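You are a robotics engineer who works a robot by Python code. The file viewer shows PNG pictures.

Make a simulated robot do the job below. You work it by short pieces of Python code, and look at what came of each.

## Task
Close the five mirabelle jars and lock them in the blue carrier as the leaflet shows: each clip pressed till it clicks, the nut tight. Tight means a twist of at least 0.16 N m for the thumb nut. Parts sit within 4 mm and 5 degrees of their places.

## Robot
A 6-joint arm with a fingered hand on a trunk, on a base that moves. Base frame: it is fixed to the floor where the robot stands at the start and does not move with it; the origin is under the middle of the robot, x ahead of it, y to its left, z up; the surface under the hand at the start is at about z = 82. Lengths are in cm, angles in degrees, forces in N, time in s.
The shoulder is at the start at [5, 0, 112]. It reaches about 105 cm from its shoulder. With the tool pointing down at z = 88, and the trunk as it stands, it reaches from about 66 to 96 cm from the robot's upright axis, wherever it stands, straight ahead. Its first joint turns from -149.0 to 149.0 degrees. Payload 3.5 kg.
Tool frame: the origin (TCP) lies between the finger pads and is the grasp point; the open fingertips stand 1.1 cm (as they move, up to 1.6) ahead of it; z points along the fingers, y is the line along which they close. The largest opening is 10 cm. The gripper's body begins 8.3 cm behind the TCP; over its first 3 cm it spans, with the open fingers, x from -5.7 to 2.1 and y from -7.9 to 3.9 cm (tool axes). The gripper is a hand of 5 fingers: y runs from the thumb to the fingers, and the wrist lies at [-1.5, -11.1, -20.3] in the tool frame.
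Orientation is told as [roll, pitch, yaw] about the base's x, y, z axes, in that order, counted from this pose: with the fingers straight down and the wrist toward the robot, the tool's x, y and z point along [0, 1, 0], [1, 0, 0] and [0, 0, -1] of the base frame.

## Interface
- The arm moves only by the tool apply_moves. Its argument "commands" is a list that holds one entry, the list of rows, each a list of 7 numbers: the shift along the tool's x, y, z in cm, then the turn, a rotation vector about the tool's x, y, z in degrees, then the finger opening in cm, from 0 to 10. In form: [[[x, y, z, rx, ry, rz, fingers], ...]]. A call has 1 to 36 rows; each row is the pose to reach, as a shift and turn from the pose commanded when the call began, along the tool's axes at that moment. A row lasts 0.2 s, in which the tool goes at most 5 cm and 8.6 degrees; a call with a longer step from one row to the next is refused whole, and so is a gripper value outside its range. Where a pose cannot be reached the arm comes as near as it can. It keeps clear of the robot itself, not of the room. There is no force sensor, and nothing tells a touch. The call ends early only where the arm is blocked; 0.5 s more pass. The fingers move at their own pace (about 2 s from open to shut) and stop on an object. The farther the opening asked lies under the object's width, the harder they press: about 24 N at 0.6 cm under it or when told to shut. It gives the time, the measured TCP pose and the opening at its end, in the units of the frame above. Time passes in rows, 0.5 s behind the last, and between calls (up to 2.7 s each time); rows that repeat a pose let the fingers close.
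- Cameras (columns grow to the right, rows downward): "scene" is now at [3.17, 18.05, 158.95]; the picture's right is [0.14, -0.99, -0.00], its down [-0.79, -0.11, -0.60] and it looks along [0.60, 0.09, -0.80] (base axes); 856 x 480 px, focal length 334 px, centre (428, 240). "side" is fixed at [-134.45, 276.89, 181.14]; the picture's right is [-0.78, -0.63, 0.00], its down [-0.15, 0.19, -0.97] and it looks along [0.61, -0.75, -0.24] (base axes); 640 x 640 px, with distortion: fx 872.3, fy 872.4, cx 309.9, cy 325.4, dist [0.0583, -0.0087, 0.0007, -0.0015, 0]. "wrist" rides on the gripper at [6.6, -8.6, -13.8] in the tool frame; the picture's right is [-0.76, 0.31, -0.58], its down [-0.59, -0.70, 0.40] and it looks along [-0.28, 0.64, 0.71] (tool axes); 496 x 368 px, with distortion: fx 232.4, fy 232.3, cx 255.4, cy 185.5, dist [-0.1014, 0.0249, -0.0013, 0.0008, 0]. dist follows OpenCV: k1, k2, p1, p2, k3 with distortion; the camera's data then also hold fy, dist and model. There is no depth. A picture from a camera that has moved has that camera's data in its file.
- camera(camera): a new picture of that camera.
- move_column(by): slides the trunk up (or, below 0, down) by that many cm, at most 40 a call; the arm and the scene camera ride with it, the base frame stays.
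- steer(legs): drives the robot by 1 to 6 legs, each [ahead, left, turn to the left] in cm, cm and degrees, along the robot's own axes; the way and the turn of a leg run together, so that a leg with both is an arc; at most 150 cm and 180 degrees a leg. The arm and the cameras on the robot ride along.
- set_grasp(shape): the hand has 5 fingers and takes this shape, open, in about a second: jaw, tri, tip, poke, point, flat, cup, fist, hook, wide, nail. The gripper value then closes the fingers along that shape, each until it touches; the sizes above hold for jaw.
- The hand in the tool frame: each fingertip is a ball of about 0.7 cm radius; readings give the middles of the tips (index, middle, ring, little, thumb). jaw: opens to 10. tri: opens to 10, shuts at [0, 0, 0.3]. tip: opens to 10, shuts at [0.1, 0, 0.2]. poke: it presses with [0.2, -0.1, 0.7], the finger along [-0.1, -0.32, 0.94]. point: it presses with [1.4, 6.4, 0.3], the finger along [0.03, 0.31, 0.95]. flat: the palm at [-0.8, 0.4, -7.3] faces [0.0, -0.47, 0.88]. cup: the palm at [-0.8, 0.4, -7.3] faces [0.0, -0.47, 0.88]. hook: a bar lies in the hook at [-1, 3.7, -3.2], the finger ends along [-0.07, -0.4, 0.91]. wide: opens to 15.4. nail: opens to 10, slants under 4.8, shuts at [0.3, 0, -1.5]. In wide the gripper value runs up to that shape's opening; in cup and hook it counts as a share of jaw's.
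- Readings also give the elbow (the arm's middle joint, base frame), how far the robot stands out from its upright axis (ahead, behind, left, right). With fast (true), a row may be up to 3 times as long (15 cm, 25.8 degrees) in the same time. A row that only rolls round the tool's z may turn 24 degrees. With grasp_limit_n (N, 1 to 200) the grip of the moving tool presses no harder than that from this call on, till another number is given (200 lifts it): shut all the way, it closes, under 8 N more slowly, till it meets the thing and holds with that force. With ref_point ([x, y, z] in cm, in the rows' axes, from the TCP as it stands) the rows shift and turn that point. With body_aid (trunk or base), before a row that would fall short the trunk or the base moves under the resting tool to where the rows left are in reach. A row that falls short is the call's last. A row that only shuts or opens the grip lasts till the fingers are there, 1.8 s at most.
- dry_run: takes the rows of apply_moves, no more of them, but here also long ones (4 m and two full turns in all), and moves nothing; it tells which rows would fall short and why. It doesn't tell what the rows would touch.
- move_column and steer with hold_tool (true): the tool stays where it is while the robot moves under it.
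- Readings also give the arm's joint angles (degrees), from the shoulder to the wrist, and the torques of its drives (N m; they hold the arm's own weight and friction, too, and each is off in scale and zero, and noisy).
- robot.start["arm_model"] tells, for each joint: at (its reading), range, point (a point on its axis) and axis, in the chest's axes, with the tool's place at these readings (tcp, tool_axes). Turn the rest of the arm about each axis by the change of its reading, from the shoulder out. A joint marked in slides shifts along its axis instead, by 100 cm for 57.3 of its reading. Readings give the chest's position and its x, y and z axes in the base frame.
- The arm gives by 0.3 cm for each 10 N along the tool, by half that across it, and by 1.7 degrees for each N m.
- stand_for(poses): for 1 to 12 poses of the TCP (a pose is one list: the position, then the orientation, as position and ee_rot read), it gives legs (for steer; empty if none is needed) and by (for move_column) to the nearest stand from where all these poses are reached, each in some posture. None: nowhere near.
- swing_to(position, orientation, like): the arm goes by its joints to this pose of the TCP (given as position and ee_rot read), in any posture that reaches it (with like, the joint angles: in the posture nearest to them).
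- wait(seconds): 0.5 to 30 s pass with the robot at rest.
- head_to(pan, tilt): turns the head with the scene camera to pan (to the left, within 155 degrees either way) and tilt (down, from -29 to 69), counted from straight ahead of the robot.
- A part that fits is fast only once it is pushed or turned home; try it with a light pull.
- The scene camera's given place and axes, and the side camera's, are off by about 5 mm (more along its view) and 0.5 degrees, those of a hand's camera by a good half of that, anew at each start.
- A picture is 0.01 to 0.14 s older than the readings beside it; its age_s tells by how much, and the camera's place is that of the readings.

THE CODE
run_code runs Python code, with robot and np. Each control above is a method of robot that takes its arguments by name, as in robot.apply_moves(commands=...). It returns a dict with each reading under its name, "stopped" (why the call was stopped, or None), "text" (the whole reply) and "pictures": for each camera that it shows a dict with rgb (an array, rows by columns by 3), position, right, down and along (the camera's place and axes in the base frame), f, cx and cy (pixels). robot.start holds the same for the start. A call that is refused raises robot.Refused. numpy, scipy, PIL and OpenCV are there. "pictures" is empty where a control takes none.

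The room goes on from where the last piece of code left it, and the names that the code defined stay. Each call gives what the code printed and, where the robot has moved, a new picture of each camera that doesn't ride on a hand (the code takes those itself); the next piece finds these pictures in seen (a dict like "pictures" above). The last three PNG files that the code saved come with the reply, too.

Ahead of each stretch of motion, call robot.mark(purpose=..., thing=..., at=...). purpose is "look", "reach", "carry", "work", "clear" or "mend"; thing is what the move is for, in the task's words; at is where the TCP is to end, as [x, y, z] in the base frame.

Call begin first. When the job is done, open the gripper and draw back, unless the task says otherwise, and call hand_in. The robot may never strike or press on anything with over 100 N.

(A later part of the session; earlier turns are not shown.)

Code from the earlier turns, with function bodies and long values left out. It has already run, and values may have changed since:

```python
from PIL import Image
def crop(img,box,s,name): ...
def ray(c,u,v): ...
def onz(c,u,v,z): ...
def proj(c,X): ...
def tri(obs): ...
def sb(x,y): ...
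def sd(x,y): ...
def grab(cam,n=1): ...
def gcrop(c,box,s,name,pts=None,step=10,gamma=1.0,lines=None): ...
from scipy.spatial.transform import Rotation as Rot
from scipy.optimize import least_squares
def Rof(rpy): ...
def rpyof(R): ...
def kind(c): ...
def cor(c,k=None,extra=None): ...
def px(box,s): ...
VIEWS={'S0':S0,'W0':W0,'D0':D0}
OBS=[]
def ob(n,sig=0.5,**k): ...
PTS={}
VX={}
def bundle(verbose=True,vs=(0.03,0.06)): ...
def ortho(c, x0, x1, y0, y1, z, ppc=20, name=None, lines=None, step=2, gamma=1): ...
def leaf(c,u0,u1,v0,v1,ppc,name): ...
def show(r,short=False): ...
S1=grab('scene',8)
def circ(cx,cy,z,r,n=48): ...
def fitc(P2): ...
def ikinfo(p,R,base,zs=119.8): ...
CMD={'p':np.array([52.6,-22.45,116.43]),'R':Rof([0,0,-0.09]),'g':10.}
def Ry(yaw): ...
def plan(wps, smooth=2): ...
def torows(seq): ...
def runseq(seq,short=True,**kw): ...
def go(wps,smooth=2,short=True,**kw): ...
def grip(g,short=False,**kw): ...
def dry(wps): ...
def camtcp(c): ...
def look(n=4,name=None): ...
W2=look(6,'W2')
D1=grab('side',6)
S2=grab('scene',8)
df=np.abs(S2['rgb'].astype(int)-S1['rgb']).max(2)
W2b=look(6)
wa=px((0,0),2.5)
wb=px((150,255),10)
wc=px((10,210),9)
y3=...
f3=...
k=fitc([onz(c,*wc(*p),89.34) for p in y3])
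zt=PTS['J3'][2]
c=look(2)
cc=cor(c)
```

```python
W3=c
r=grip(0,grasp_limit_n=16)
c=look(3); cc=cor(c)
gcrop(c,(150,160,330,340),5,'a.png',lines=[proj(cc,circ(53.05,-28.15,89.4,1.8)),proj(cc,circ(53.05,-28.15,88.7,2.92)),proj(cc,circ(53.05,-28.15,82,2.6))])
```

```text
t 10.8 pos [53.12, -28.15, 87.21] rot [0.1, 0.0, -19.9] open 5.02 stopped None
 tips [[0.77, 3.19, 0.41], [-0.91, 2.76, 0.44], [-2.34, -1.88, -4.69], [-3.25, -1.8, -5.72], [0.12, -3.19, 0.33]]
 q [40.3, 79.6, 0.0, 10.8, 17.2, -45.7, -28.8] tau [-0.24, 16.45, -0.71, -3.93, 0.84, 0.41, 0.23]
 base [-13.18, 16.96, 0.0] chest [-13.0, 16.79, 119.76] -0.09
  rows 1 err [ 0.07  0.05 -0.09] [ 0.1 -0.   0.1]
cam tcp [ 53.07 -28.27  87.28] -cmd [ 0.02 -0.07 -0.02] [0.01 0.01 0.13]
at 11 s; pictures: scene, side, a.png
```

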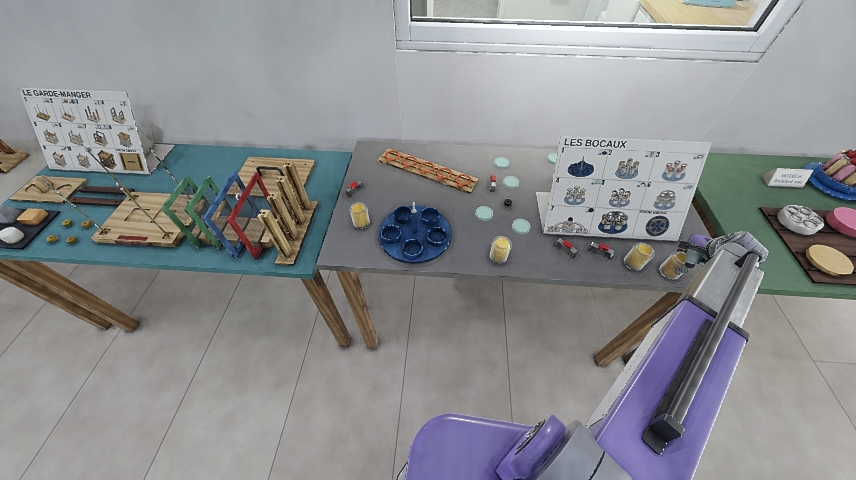

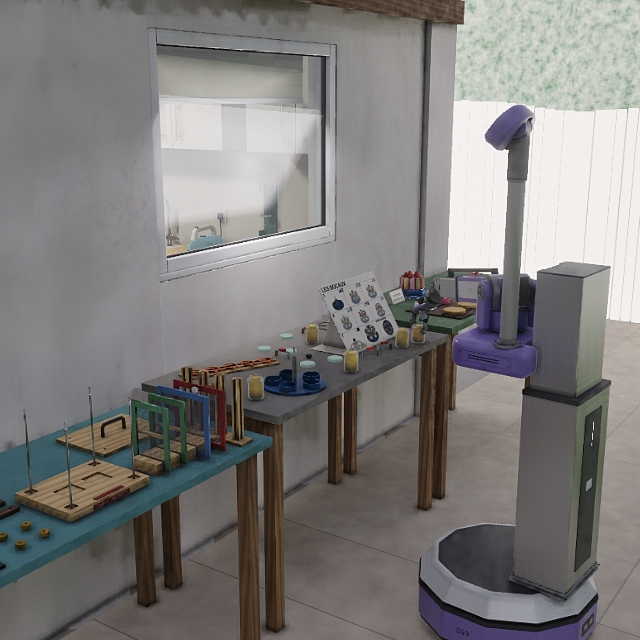

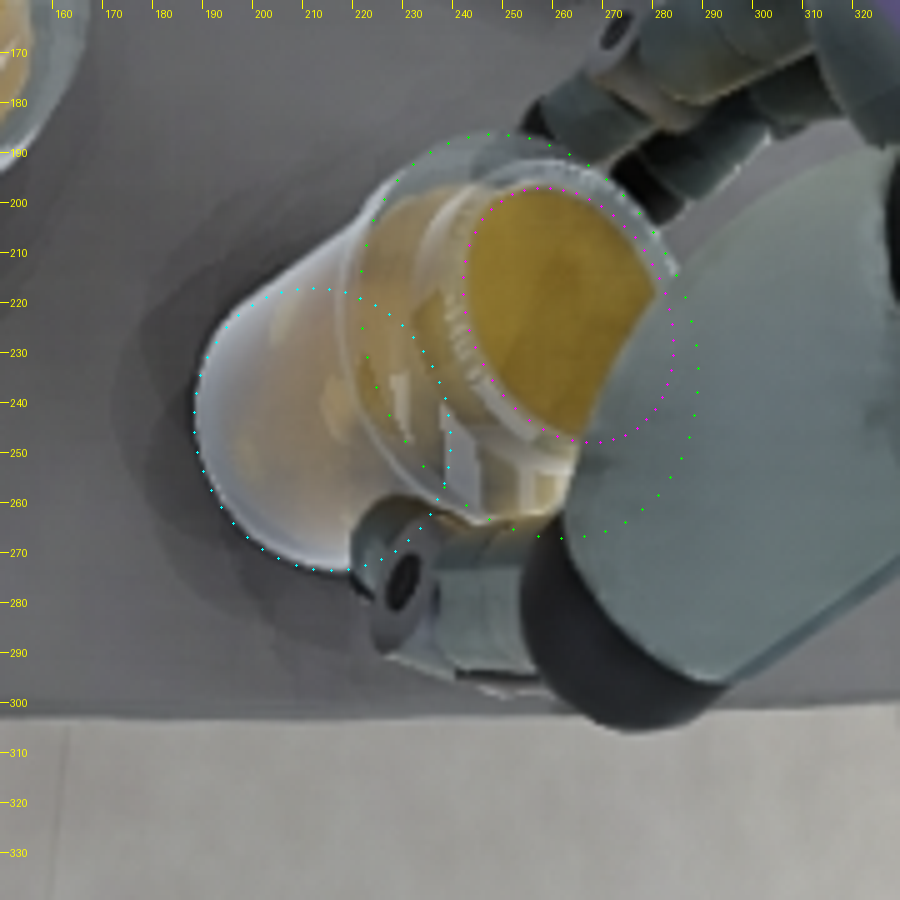

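```python
W4=c
CC=np.array([57.0,49.05]); CA=4.0; CR=7.7
def sock(i): a=np.radians(180+CA+72*i); return CC+CR*np.array([np.cos(a),np.sin(a)])
s=sock(2); print(s)
robot.mark(purpose='carry',thing='first mirabelle jar',at=[s[0],s[1],88.0])
r=go([([53.05,-28.2,90],None,None,2.0),([53.2,-27.5,97.5],None,None,4),([s[0],s[1]-2,97.5],20,None,4.8),([s[0],s[1],92.3],20,None,3)],short=False)
W5=look(6,'W5'); cc=cor(W5)
gcrop(W5,(0,0,496,368),2.5,'a.png',step=20)
gcrop(W5,(0,100,300,368),4.5,'b.png',step=20,gamma=.7,lines=[proj(cc,circ(*sock(i),84.7,2.85)) for i in range(5)])
```

```text
[63.53 44.97]
t 16.3 pos [63.59, 45.22, 92.19] rot [0.1, 0.0, 19.9] open 4.53 stopped None
 tips [[0.79, 3.13, 0.44], [-0.79, 2.74, 0.42], [-2.3, -1.9, -5.48], [-3.33, -1.77, -6.22], [0.12, -3.19, 0.33]]
 q [-20.6, 83.8, 0.0, 10.4, -0.4, -46.7, 0.9] tau [-0.13, 18.01, -0.95, -2.34, 0.48, 0.69, 0.19]
 base [-13.18, 16.96, 0.0] chest [-12.87, 16.96, 119.71] -0.09
  rows 22 err [ 0.06  0.25 -0.11] [ 0.1  0.  -0.1]
cam tcp [63.55 45.19 92.21] -cmd [ 0.02  0.22 -0.09] [ 0.02  0.01 -0.18]
at 16 s; pictures: scene, side, a.png, b.png
```

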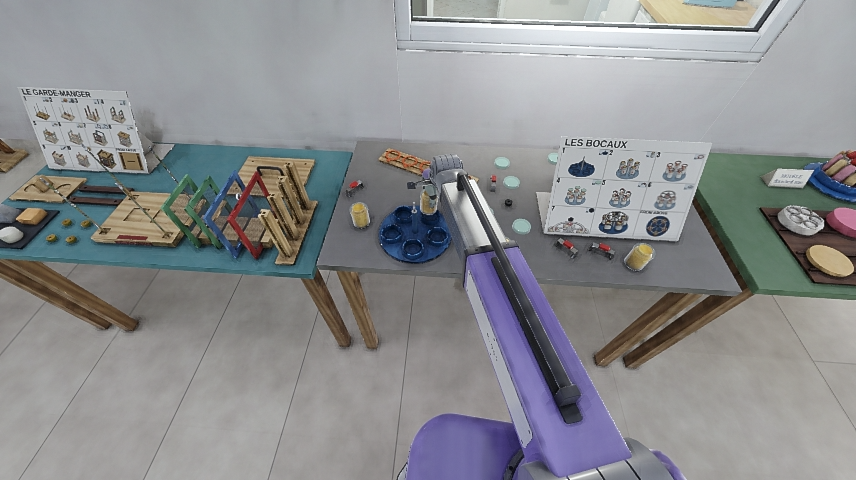

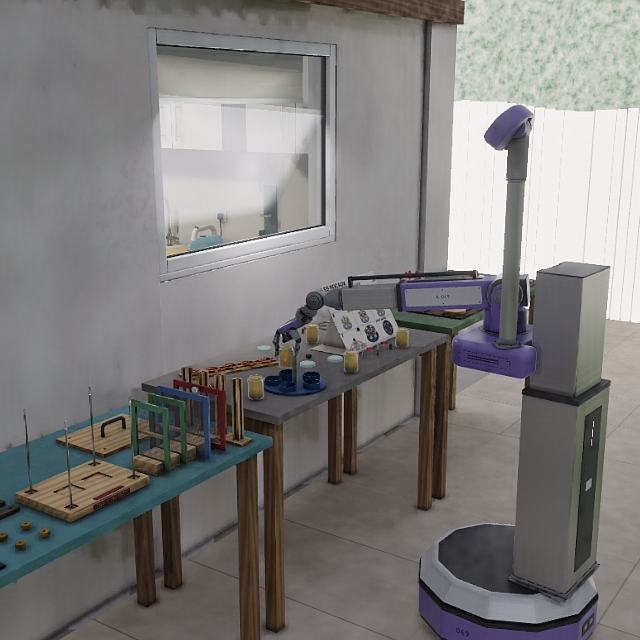

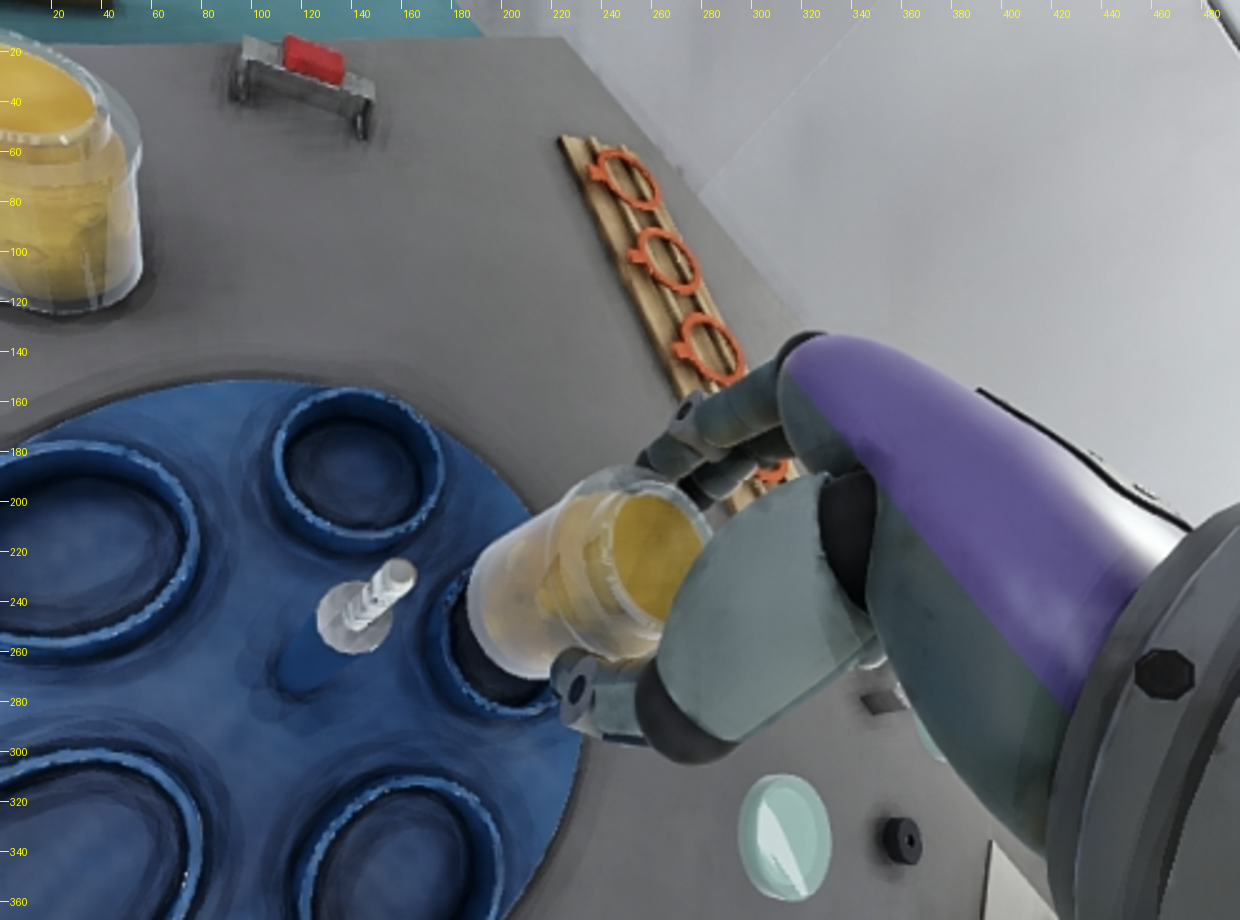

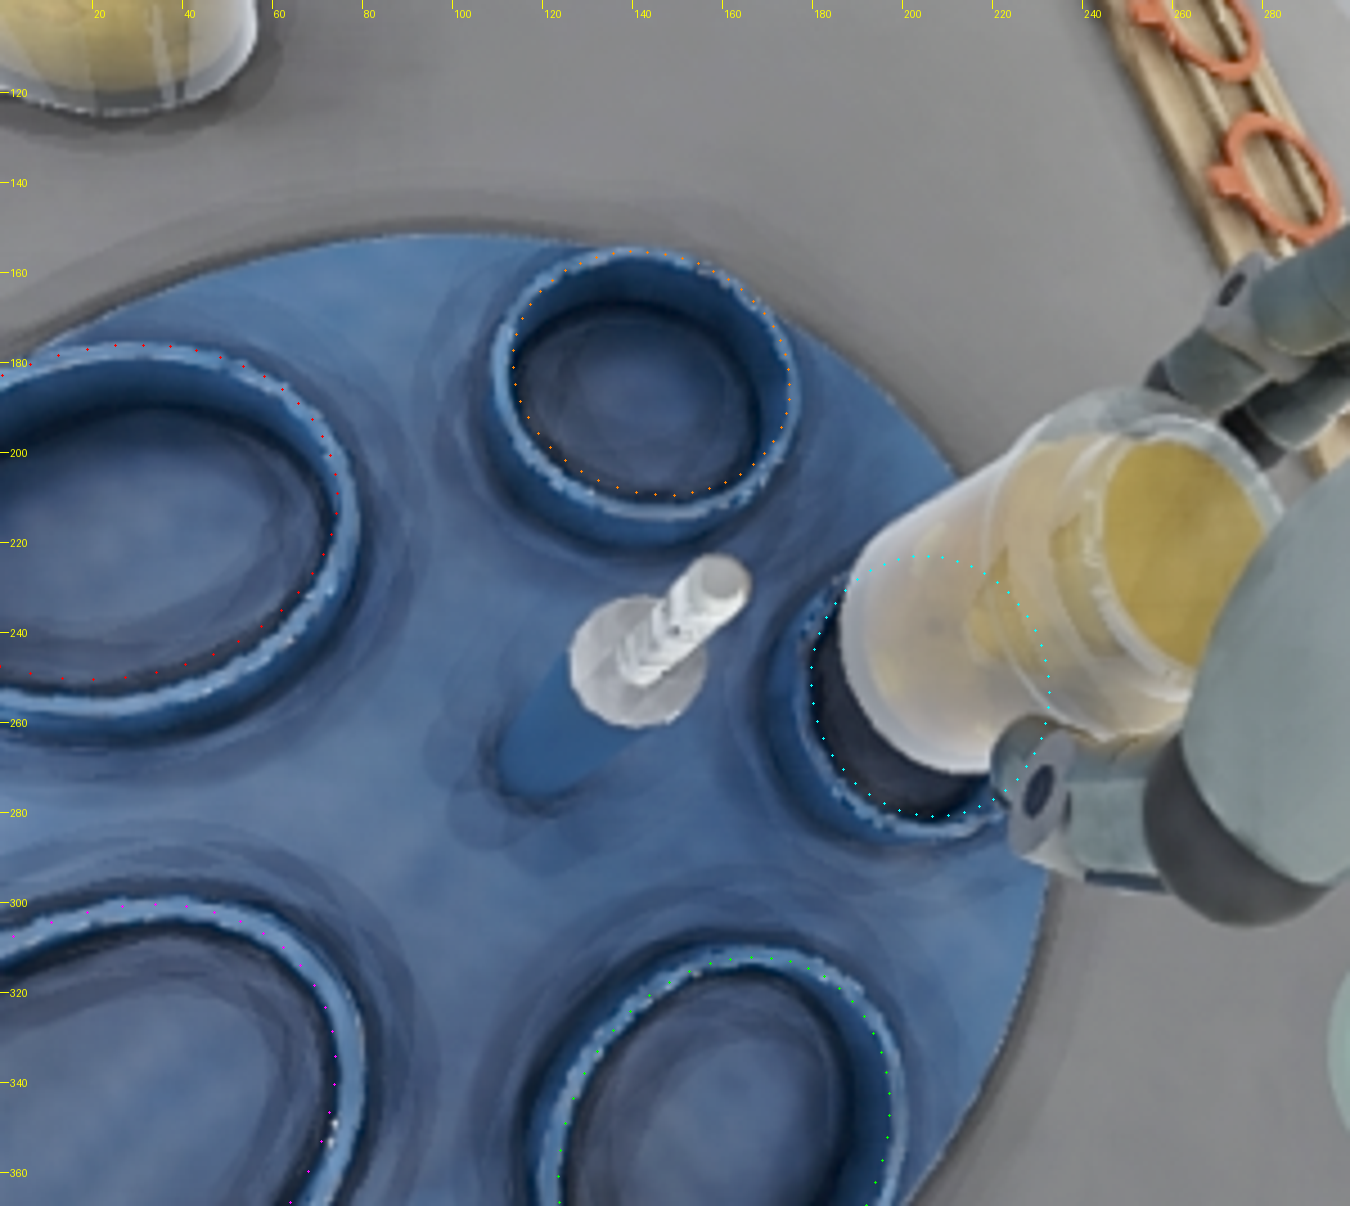

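```python
wd=px((0,100),4.5)
ob('rod',W5=wd(719,581)); ob('post',W5=wd(638,661)); ob('nut',W5=wa(910,841)); ob('L1',W5=wa(789,838),sig=1); ob('C1',W5=wa(317,54),sig=1); ob('foot',W5=wa(992,841))
rims={3:[(499,360),(520,305),(570,266),(640,251),(710,268),(765,315),(794,390),(780,455),(735,500),(660,515),(580,495),(520,440)],
 4:[(20,375),(130,350),(230,365),(310,420),(350,510),(325,590),(250,665),(150,703),(60,707)],
 0:[(20,948),(100,914),(180,908),(270,940),(330,1010),(350,1080),(335,1150)],
 1:[(548,1170),(572,1090),(630,1010),(700,965),(770,954),(840,980),(890,1060),(895,1140)],
 2:[(830,590),(803,650),(803,720),(835,785),(890,824),(950,830),(990,815)]}
cc=cor(W5)
for i in (3,4): 
    k=fitc([onz(cc,*wd(*p),84.7) for p in rims[i]]); print(i,k)
bundle(False); cc=cor(W5)
for n in ('rod','post','nut','L1','C1','J3','foot'): print(n,PTS[n],[(v,np.round(proj(cor(VIEWS[v]),PTS[n])[0]-p,1).tolist()) for m,v,p,s in OBS if m==n])
print(VX['W5'])
for z in (84.4,84.7,85.0):
    K=np.array([fitc([onz(cc,*wd(*p),z) for p in rims[i]]) for i in range(5)]); print(z); print(K); 
    m=K[:,:2].mean(0); print(m,np.linalg.norm(K[:,:2]-m,axis=1),(np.degrees(np.arctan2(*(K[:,:2]-m).T[::-1]))-180-72*np.arange(5)+180)%360-180)
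for z in (82.3,82.6,82.9): print('floor',z,fitc([onz(cc,*wd(*p),z) for p in [(520,335),(570,308),(630,301),(700,325),(745,375),(762,430)]]), fitc([onz(cc,*wd(*p),z) for p in [(15,445),(80,412),(160,402),(240,420),(305,470)]]))
gcrop(W5,(170,170,300,300),8,'a.png'); gcrop(W4,(170,170,300,300),8,'b.png')
```

```text
3 [62.72  53.852  3.053  0.032]
4 [53.981 55.935  3.011  0.024]
scene [ 0.09  0.05  0.34  0.47 -0.06 -0.13] +- [0.25 0.27 0.2  0.16 0.14 0.08]
side [ 0.18  0.03 -0.11 -0.4   0.06 -0.02] +- [0.38 0.38 0.59 0.09 0.09 0.16]
wrist [ 0.26  0.02 -0.18 -0.19  0.01 -0.16] +- [0.11 0.11 0.2  0.13 0.12 0.08]
rod [56.956 48.963 96.084] [('S0', [-0.0, -0.0]), ('D0', [0.4, 0.2]), ('W5', [-0.0, -0.1])]
post [56.836 48.937 92.61 ] [('S0', [-0.1, 0.0]), ('D0', [0.2, 0.0]), ('S1', [0.1, 0.2]), ('W5', [-0.0, -0.1])]
nut [74.237 19.276 83.451] [('S0', [-0.1, -0.1]), ('D0', [0.1, -0.3]), ('W1', [0.3, -0.2]), ('S1', [0.2, -0.3]), ('W5', [-0.4, 0.1])]
L1 [68.363 27.178 82.947] [('S0', [-0.1, 0.1]), ('D0', [0.0, 0.2]), ('S1', [0.0, 0.3]), ('W5', [0.6, -0.3])]
C1 [73.078 73.632 85.397] [('S0', [-0.3, 0.2]), ('S1', [0.3, -0.4]), ('W5', [-0.1, 0.2])]
J3 [ 54.78  -18.187  89.467] [('S0', [0.2, 0.0]), ('D0', [0.2, 0.3]), ('W1', [0.1, -0.3]), ('S1', [0.7, 0.5]), ('W2', [-0.1, -0.6])]
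foot [81.706  9.315 82.286] [('S0', [0.0, -0.1]), ('D0', [-0.6, 0.1]), ('S1', [-0.0, 0.0]), ('W5', [-0.1, 0.3])]
[-0.002 -0.002  0.003 -0.009 -0.005  0.015]
84.4
[[49.271 48.358  2.943  0.045]
 [55.115 41.424  3.031  0.022]
 [63.605 44.912  3.13   0.02 ]
 [62.876 53.942  3.098  0.032]
 [54.014 56.075  3.057  0.025]]
[56.976 48.942] [7.728 7.745 7.758 7.733 7.724] [4.339 4.097 4.704 4.279 4.555]
84.7
[[49.325 48.358  2.902  0.044]
 [55.089 41.52   2.99   0.022]
 [63.463 44.96   3.087  0.02 ]
 [62.744 53.866  3.055  0.032]
 [54.003 55.97   3.015  0.024]]
[56.925 48.935] [7.622 7.639 7.652 7.627 7.618] [4.339 4.097 4.704 4.279 4.555]
85.0
[[49.379 48.359  2.862  0.044]
 [55.063 41.616  2.948  0.022]
 [63.321 45.008  3.044  0.02 ]
 [62.611 53.79   3.013  0.031]
 [53.992 55.865  2.973  0.024]]
[56.873 48.928] [7.516 7.532 7.545 7.521 7.512] [4.339 4.097 4.704 4.279 4.555]
floor 82.3 [62.724 53.939  3.024  0.021] [54.086 56.378  2.68   0.021]
floor 82.6 [62.605 53.87   2.986  0.021] [54.075 56.278  2.646  0.021]
floor 82.9 [62.486 53.8    2.948  0.021] [54.065 56.178  2.613  0.021]
at 16 s; pictures: a.png, b.png
```

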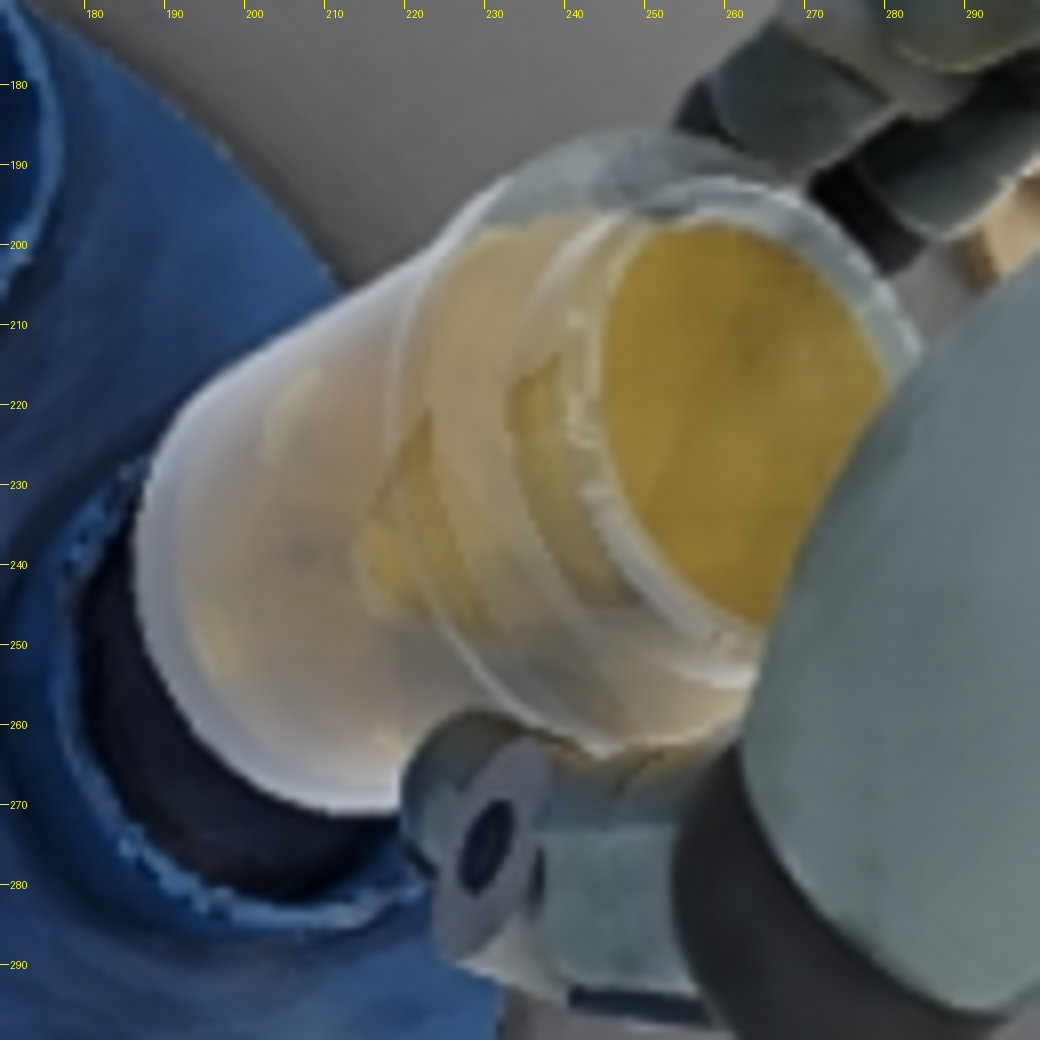

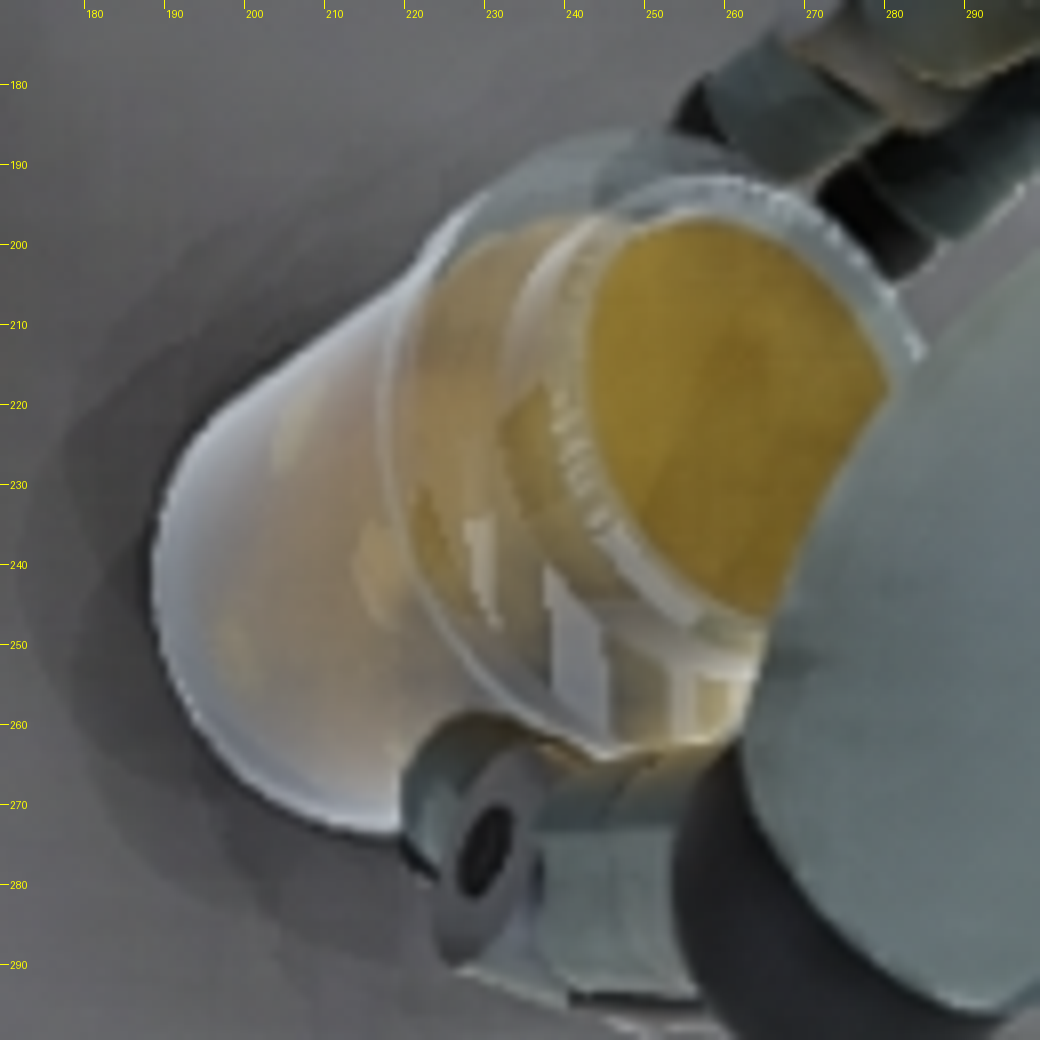

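```python
from scipy import ndimage as ndi
def feat(c,k):
    a=c['rgb'].astype(float); R,G,B=a[...,0],a[...,1],a[...,2]
    f={'lum':a.mean(2),'yel':(R+G)/2-B,'red':R-(G+B)/2,'org':R-B,'grn':G-R,'blu':B-R}[k]
    return ndi.gaussian_filter(f,0.5)
def edgefit(c,model,x0,sig0,rng=(4,2.5,1.5,1.5),ming=3,draw=None,box=None,s=8,gamma=.8,verbose=True):
    # model(x)-> list of (curve Nx3 ordered, feature, polarity(+1: inside brighter), inside point 3D, keep mask or None)
    x=np.array(x0,float); F={}
    for rg in rng:
        M=model(x); obs=[]
        for j,(C,fk,pol,inp,keep) in enumerate(M):
            if fk not in F: F[fk]=feat(c,fk)
            uv=proj(c,C); t=np.gradient(uv,axis=0); t/=np.linalg.norm(t,axis=1)[:,None]+1e-9; n=np.stack([t[:,1],-t[:,0]],1)
            n*=np.sign(((uv-proj(c,inp))*n).sum(1))[:,None]
            ds=np.arange(-rg-.5,rg+.51,.25); Q=uv[:,None]+ds[None,:,None]*n[:,None]
            v=ndi.map_coordinates(F[fk],[Q[...,1],Q[...,0]],order=3,mode='nearest'); g=(v[:,:-4]-v[:,4:]); g=np.abs(g) if pol==0 else g*pol; d2=ds[2:-2]
            k=g.argmax(1); gm=g.max(1); ok=(gm>ming)&(k>0)&(k<g.shape[1]-1)&(uv[:,0]>2)&(uv[:,1]>2)&(uv[:,0]<c['rgb'].shape[1]-3)&(uv[:,1]<c['rgb'].shape[0]-3)
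            if keep is not None: ok&=keep(uv) if callable(keep) else keep
            if ok.sum()>3: ok&=gm>0.35*np.percentile(gm[ok],75)
            i=np.where(ok)[0]; kk=k[i]; a,b,cc_=g[i,kk-1],g[i,kk],g[i,kk+1]; d=d2[kk]+.25*.5*(a-cc_)/(a-2*b+cc_-1e-9)
            obs.append((i,uv[i]+d[:,None]*n[i],n[i]))
        def f(y):
            M=model(y); return np.concatenate([((proj(c,m[0])[i]-q)*n).sum(1)/0.4 for m,(i,q,n) in zip(M,obs)]+[(y-x0)/np.array(sig0)])
        sol=least_squares(f,x,loss='cauchy',f_scale=1.5,x_scale=np.array(sig0)); x=sol.x
    res=f(x)[:-len(x)]*.4; sd_=np.sqrt(np.diag(np.linalg.pinv(sol.jac.T@sol.jac)))
    if verbose: print('fit',x.round(3),'+-',sd_.round(2),'n',[len(o[0]) for o in obs],'mad',np.median(np.abs(res)).round(2))
    if draw:
        L=[proj(c,m[0]) for m in model(x)]; A=np.vstack(L)
        if box is None: box=(max(A[:,0].min()-15,0),max(A[:,1].min()-15,0),min(A[:,0].max()+15,c['rgb'].shape[1]),min(A[:,1].max()+15,c['rgb'].shape[0])); s=min(1000/(box[2]-box[0]),900/(box[3]-box[1]))
        gcrop(c,box,s,draw,gamma=gamma,lines=[A,np.vstack([o[1] for o in obs])])
    return x
def tiltR(a,b): return Rot.from_rotvec(np.radians([a,b,0])).as_matrix()
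def jarmodel(c,zb,hand=True):
    cp=np.array(c['position'])
    def m(x):
        R=tiltR(x[2],x[3]); o=np.array([x[0],x[1],zb+x[4]]); T=lambda P_:np.array(P_)@R.T+o
        v=R.T@(cp-o); a0=np.arctan2(v[1],v[0]); dd=np.hypot(v[0],v[1]); ha=np.arccos(min(RB/dd,1))
        a=a0+np.linspace(-ha,ha,40); bot=np.stack([RB*np.cos(a),RB*np.sin(a),0*a+.05],1)
        out=[(T(circ(0,0,7.42,RY,60)),'yel',1,T([0,0,7.42]),(lambda uv:(uv[:,0]-262)*.894+(uv[:,1]-250)*.447<-3) if hand else None),
             (T(bot),'lum',1,T([0,0,2]),(lambda uv:(uv[:,0]<217)) if hand else None)]
        for sg in (1,-1):
            z=np.linspace(.6,4.5,14); a=a0+sg*ha; out.append((T(np.stack([0*z+RB*np.cos(a),0*z+RB*np.sin(a),z],1)),'lum',1,T([0,0,2.5]),(lambda uv:uv[:,1]<240) if hand else None))
        return out
    return m
RB=2.62; RY=1.79
for nm,c_,zb,x0 in (('W3',W3,82.03,[53.05,-28.15]),('W4',W4,82.03,[53.05,-28.15]),('W5',W5,82.03+4.93,[63.55,45.19])):
    cc=cor(c_); x=edgefit(cc,jarmodel(cc,zb),x0+[0,0,0],[1,1,5,5,.1],draw='a.png' if nm=='W5' else 'b.png'); print(nm,camtcp(c_)[0])
```

```text
fit [ 53.377 -28.245   1.454   0.42   -0.506] +- [0.02 0.02 0.16 0.18 0.05] n [38, 34, 0, 13] mad 0.31
W3 [ 53.094 -28.275  87.258]
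fit [ 53.285 -28.216   1.29    0.217  -0.445] +- [0.02 0.02 0.17 0.18 0.06] n [38, 36, 0, 13] mad 0.35
W4 [ 53.07  -28.275  87.277]
fit [63.654 45.734  4.403  1.424 -0.445] +- [0.03 0.01 0.14 0.23 0.06] n [37, 35, 0, 13] mad 0.37
W5 [63.552 45.19  92.208]
at 16 s; pictures: b.png, a.png
```

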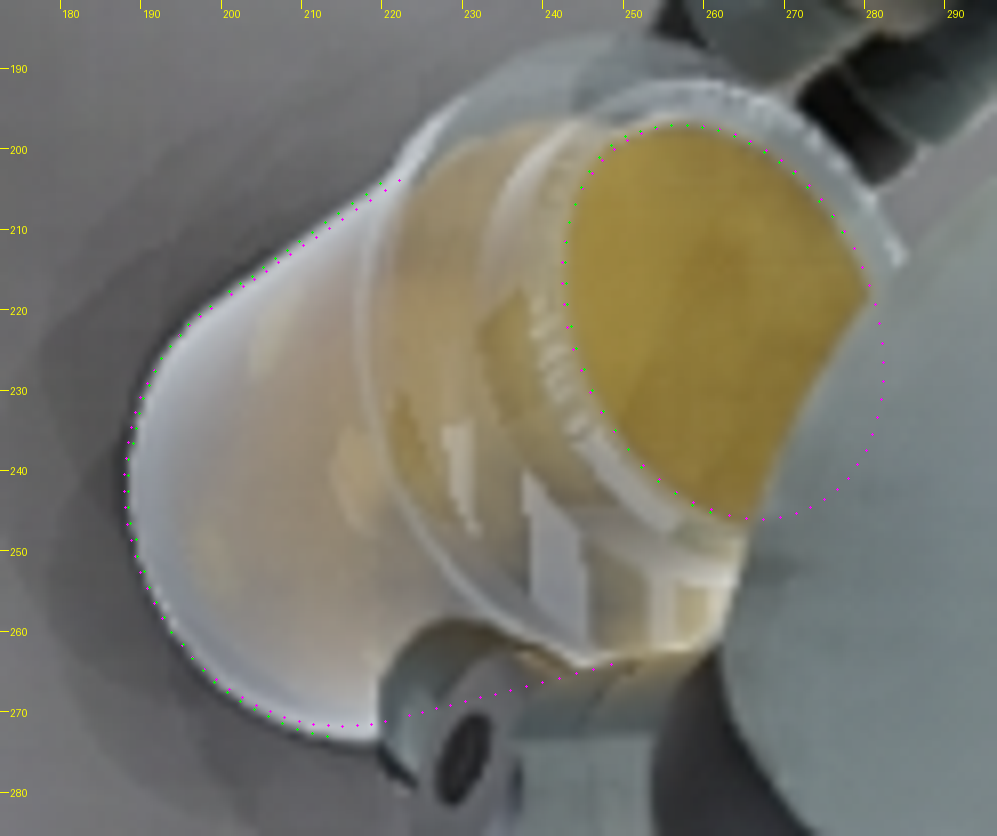

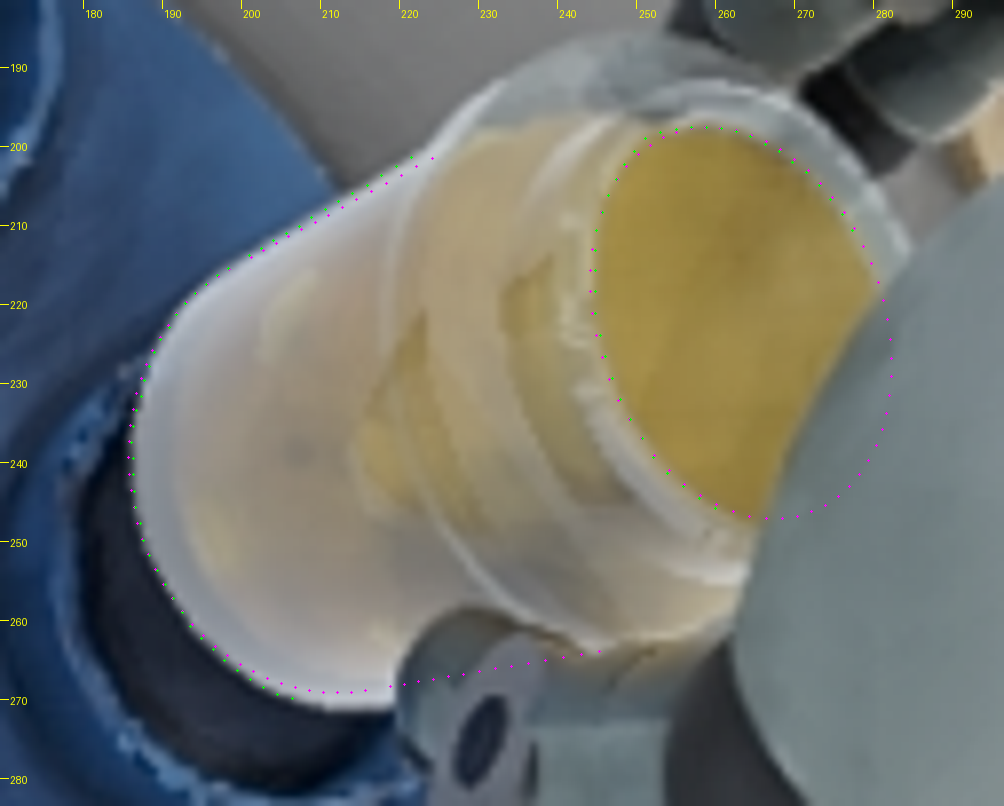

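```python
def jm2(c,zb,hand=True):
    def m(x):
        global RB,RY
        RB,RY=x[2],x[3]
        return jarmodel(c,zb,hand)([x[0],x[1],0,0,0])
    return m
for c_ in (W3,W4):
    cc=cor(c_); x=edgefit(cc,jm2(cc,82.05),[53.05,-28.15,2.65,1.76],[1,1,.3,.3],draw='b.png')
RB,RY=x[2],x[3]
cc=cor(W4); x4=edgefit(cc,jarmodel(cc,82.05),[53.05,-28.15,0,0,0],[1,1,5,5,.01])
cc=cor(W5); x5=edgefit(cc,jarmodel(cc,82.05+4.93),[63.55,45.3,0,0,0],[1,1,5,5,.01],draw='a.png')
```

```text
fit [ 53.24  -28.213   2.703   1.837] +- [0.01 0.02 0.02 0.02] n [25, 36, 0, 14] mad 0.11
fit [ 53.127 -28.022   2.579   1.678] +- [0.01 0.02 0.01 0.01] n [36, 37, 0, 14] mad 0.37
fit [ 53.169 -28.055  -0.363  -0.476   0.   ] +- [0.02 0.01 0.13 0.16 0.01] n [38, 35, 0, 14] mad 0.35
fit [63.464 45.776  3.482 -0.168 -0.001] +- [0.02 0.01 0.13 0.15 0.01] n [37, 33, 0, 14] mad 0.37
at 16 s; pictures: b.png, a.png
```

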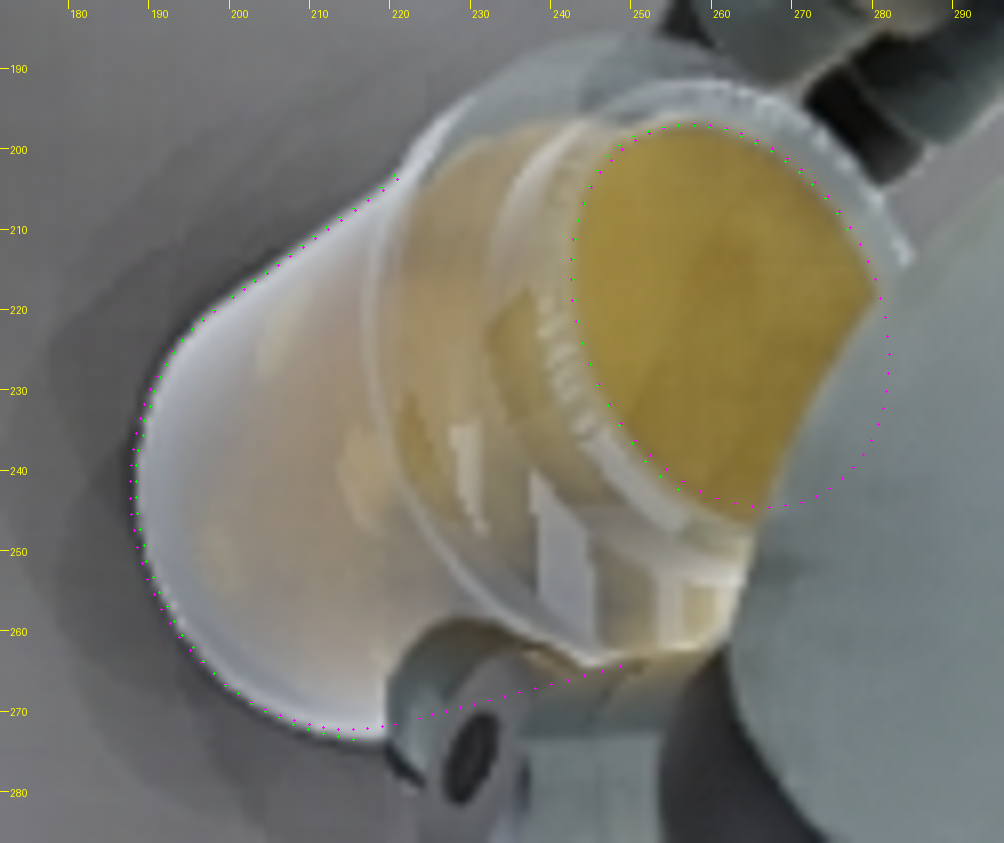

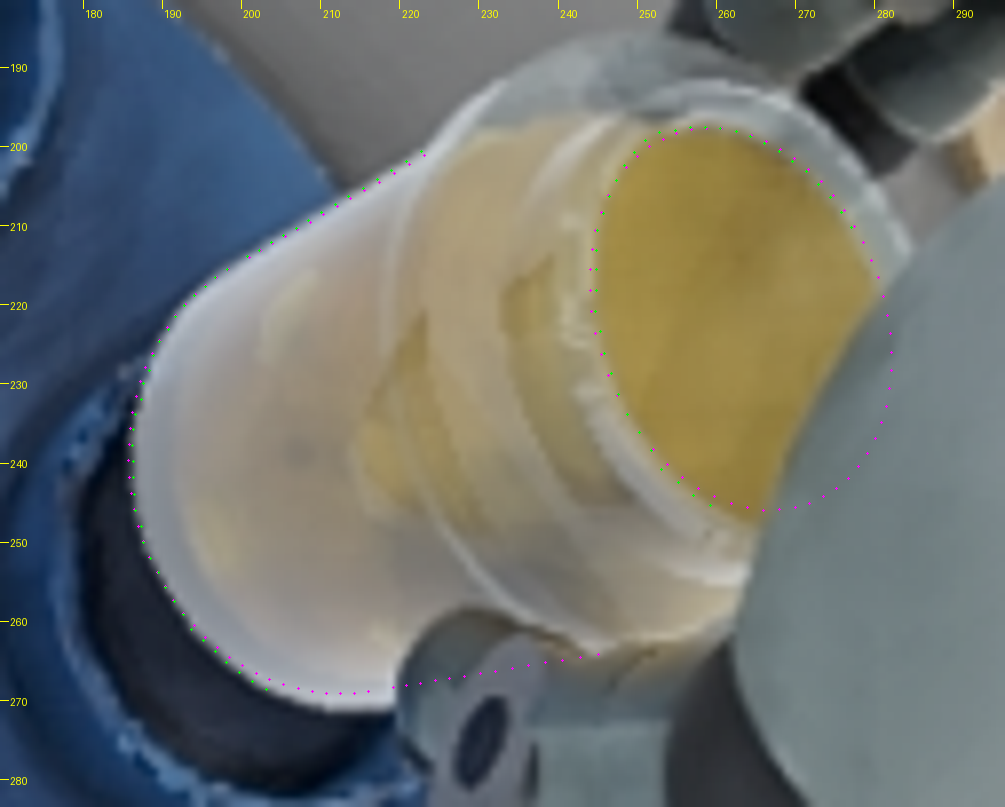

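```python
RB,RY=2.70,1.82
for c_,zb,x0 in ((W3,82.05,[53.24,-28.2,0,0,0]),(W4,82.05,[53.2,-28.2,0,0,0]),(W5,86.98,[63.6,45.6,3.5,0,0])):
    cc=cor(c_); x=edgefit(cc,jarmodel(cc,zb),x0,[1,1,5,5,.03],rng=(2.5,1.5,1.5,1.2),draw='a.png')
```

```text
fit [ 53.244 -28.213  -0.185  -0.131   0.007] +- [0.01 0.01 0.11 0.12 0.03] n [23, 36, 0, 14] mad 0.09
fit [ 53.186 -28.201  -0.205  -0.412   0.01 ] +- [0.01 0.01 0.11 0.12 0.03] n [24, 37, 0, 14] mad 0.09
fit [63.483 45.66   3.267 -0.365  0.187] +- [0.03 0.01 0.13 0.26 0.09] n [23, 39, 0, 14] mad 0.11
at 16 s; pictures: a.png
```

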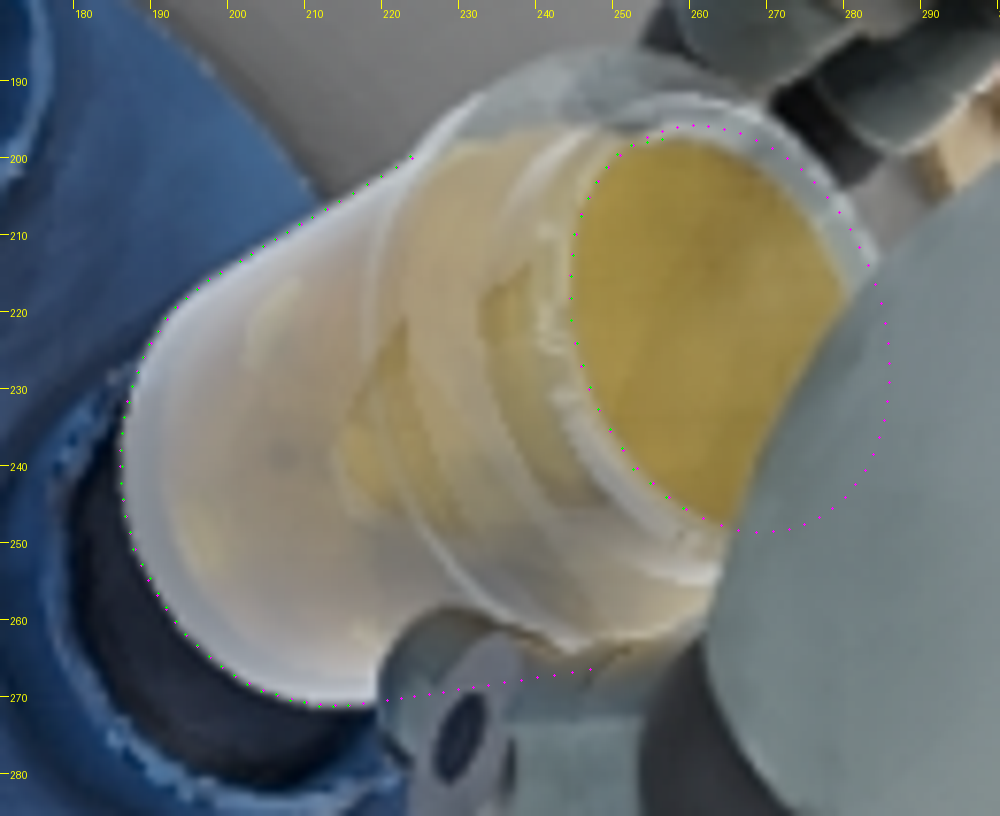

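```python
CC=np.array([56.89,48.94]); CA=4.4; CR=7.6
cc=cor(W5)
plate=[(60,341),(200,275),(330,243),(450,233),(570,242),(800,330),(880,395),(945,468),(1045,900),(1020,1000),(970,1110),(915,1190)]
for z in (82.2,82.5,82.8,83.1): print(z,fitc([onz(cc,*wd(*p),z) for p in plate]))
def sm(x):
    out=[]
    for i in range(5):
        a=np.radians(180+x[2]+72*i); s=np.array(x[:2])+x[3]*np.array([np.cos(a),np.sin(a)])
        keep=(lambda uv:~((uv[:,0]>183)&(uv[:,1]<275)&(uv[:,1]>190)|(uv[:,0]>218)))
        out.append((circ(*s,x[4],x[5],50),'lum',-1,[*s,x[4]],keep)); out.append((circ(*s,x[4],x[6],50),'lum',1,[*s,x[4]],keep))
    return out
x=edgefit(cc,sm,[56.89,48.94,4.4,7.6,84.8,2.85,3.15],[.02,.02,1,.2,.4,.2,.2],rng=(2,1.5,1.2),draw='a.png')
```

```text
82.2 [56.902 48.927 11.899  0.054]
82.5 [56.856 48.92  11.75   0.054]
82.8 [56.81  48.914 11.602  0.053]
83.1 [56.764 48.907 11.454  0.052]
fit [56.889 48.912  4.35   7.664 84.696  2.879  3.154] +- [0.02 0.   0.03 0.04 0.11 0.02 0.02] n [19, 16, 30, 28, 17, 15, 50, 43, 31, 28] mad 0.26
at 16 s; pictures: a.png
```

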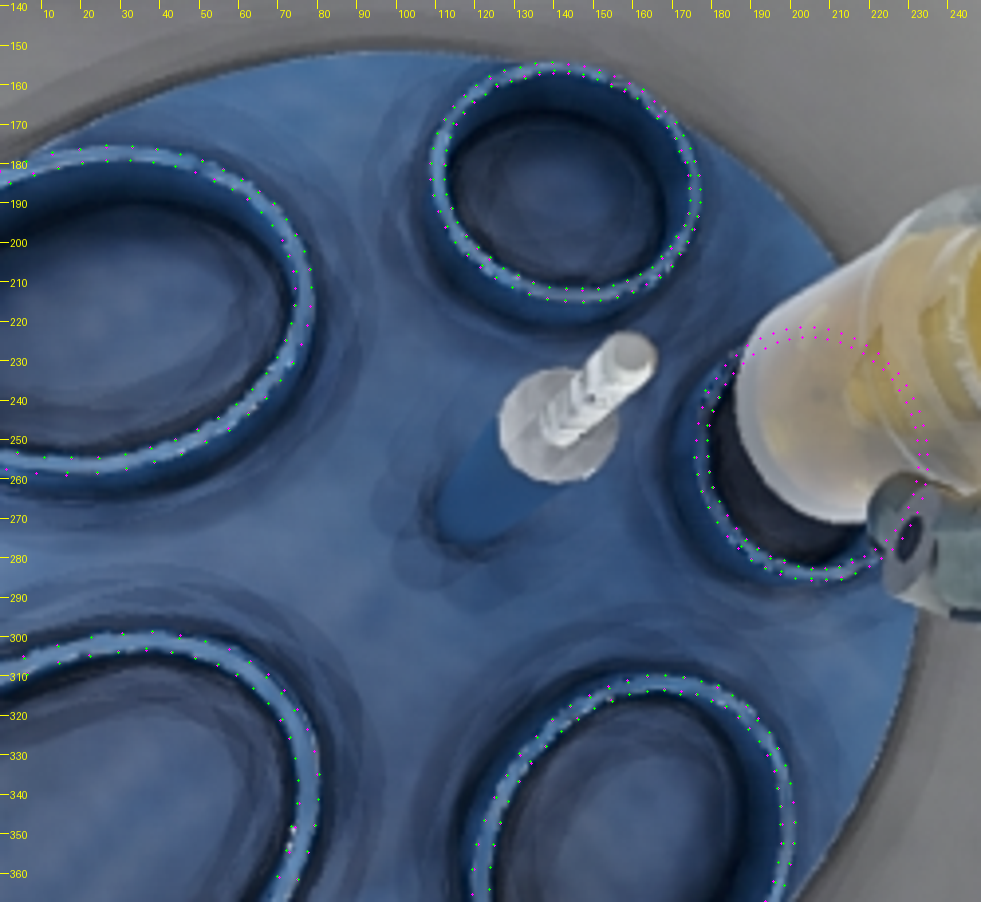

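```python
CC=np.array([56.89,48.93]); CA=4.35; CR=7.65
def correct(pt,tilt,target,dyaw=0):
    # pt: measured point of the held part now; tilt (a,b) measured; returns commanded pose that levels it and brings pt to target
    Rc=Rot.from_euler('z',dyaw,degrees=True).as_matrix()@tiltR(*tilt).T
    return np.array(target)+Rc@(CMD['p']-np.array(pt)),Rc@CMD['R']
s=sock(2)
p,R=correct([63.52,45.64,86.98],(3.4,0),[s[0],s[1],85.6])
r=go([(p,R,None,1.0,3),(p-[0,0,1.4],R,None,.7)],smooth=1)
c=look(3); cc=cor(c); x=edgefit(cc,jarmodel(cc,84.2),[s[0],s[1],0,0,0],[1,1,5,5,.03],rng=(2.5,1.5,1.5,1.2)); print(s)
gcrop(c,(150,160,330,340),5,'a.png',gamma=.7,lines=[proj(cc,circ(*s,84.7,2.87)),proj(cc,circ(*s,84.2,2.7))])
```

```text
t 17.8 pos [63.61, 44.57, 89.65] rot [-3.0, 1.3, 19.8] open 4.53 stopped None
  rows 5 err [0.2  0.01 0.1 ] [ 0.1  0.2 -0.2]
cam tcp [63.43 44.57 89.65] -cmd [0.01 0.01 0.1 ] [ 0.09  0.14 -0.2 ]
fit [63.543 44.73  -1.62  -0.544 -0.13 ] +- [0.02 0.01 0.15 0.34 0.07] n [14, 39, 0, 14] mad 0.28
[63.402 44.916]
at 18 s; pictures: scene, side, a.png
```

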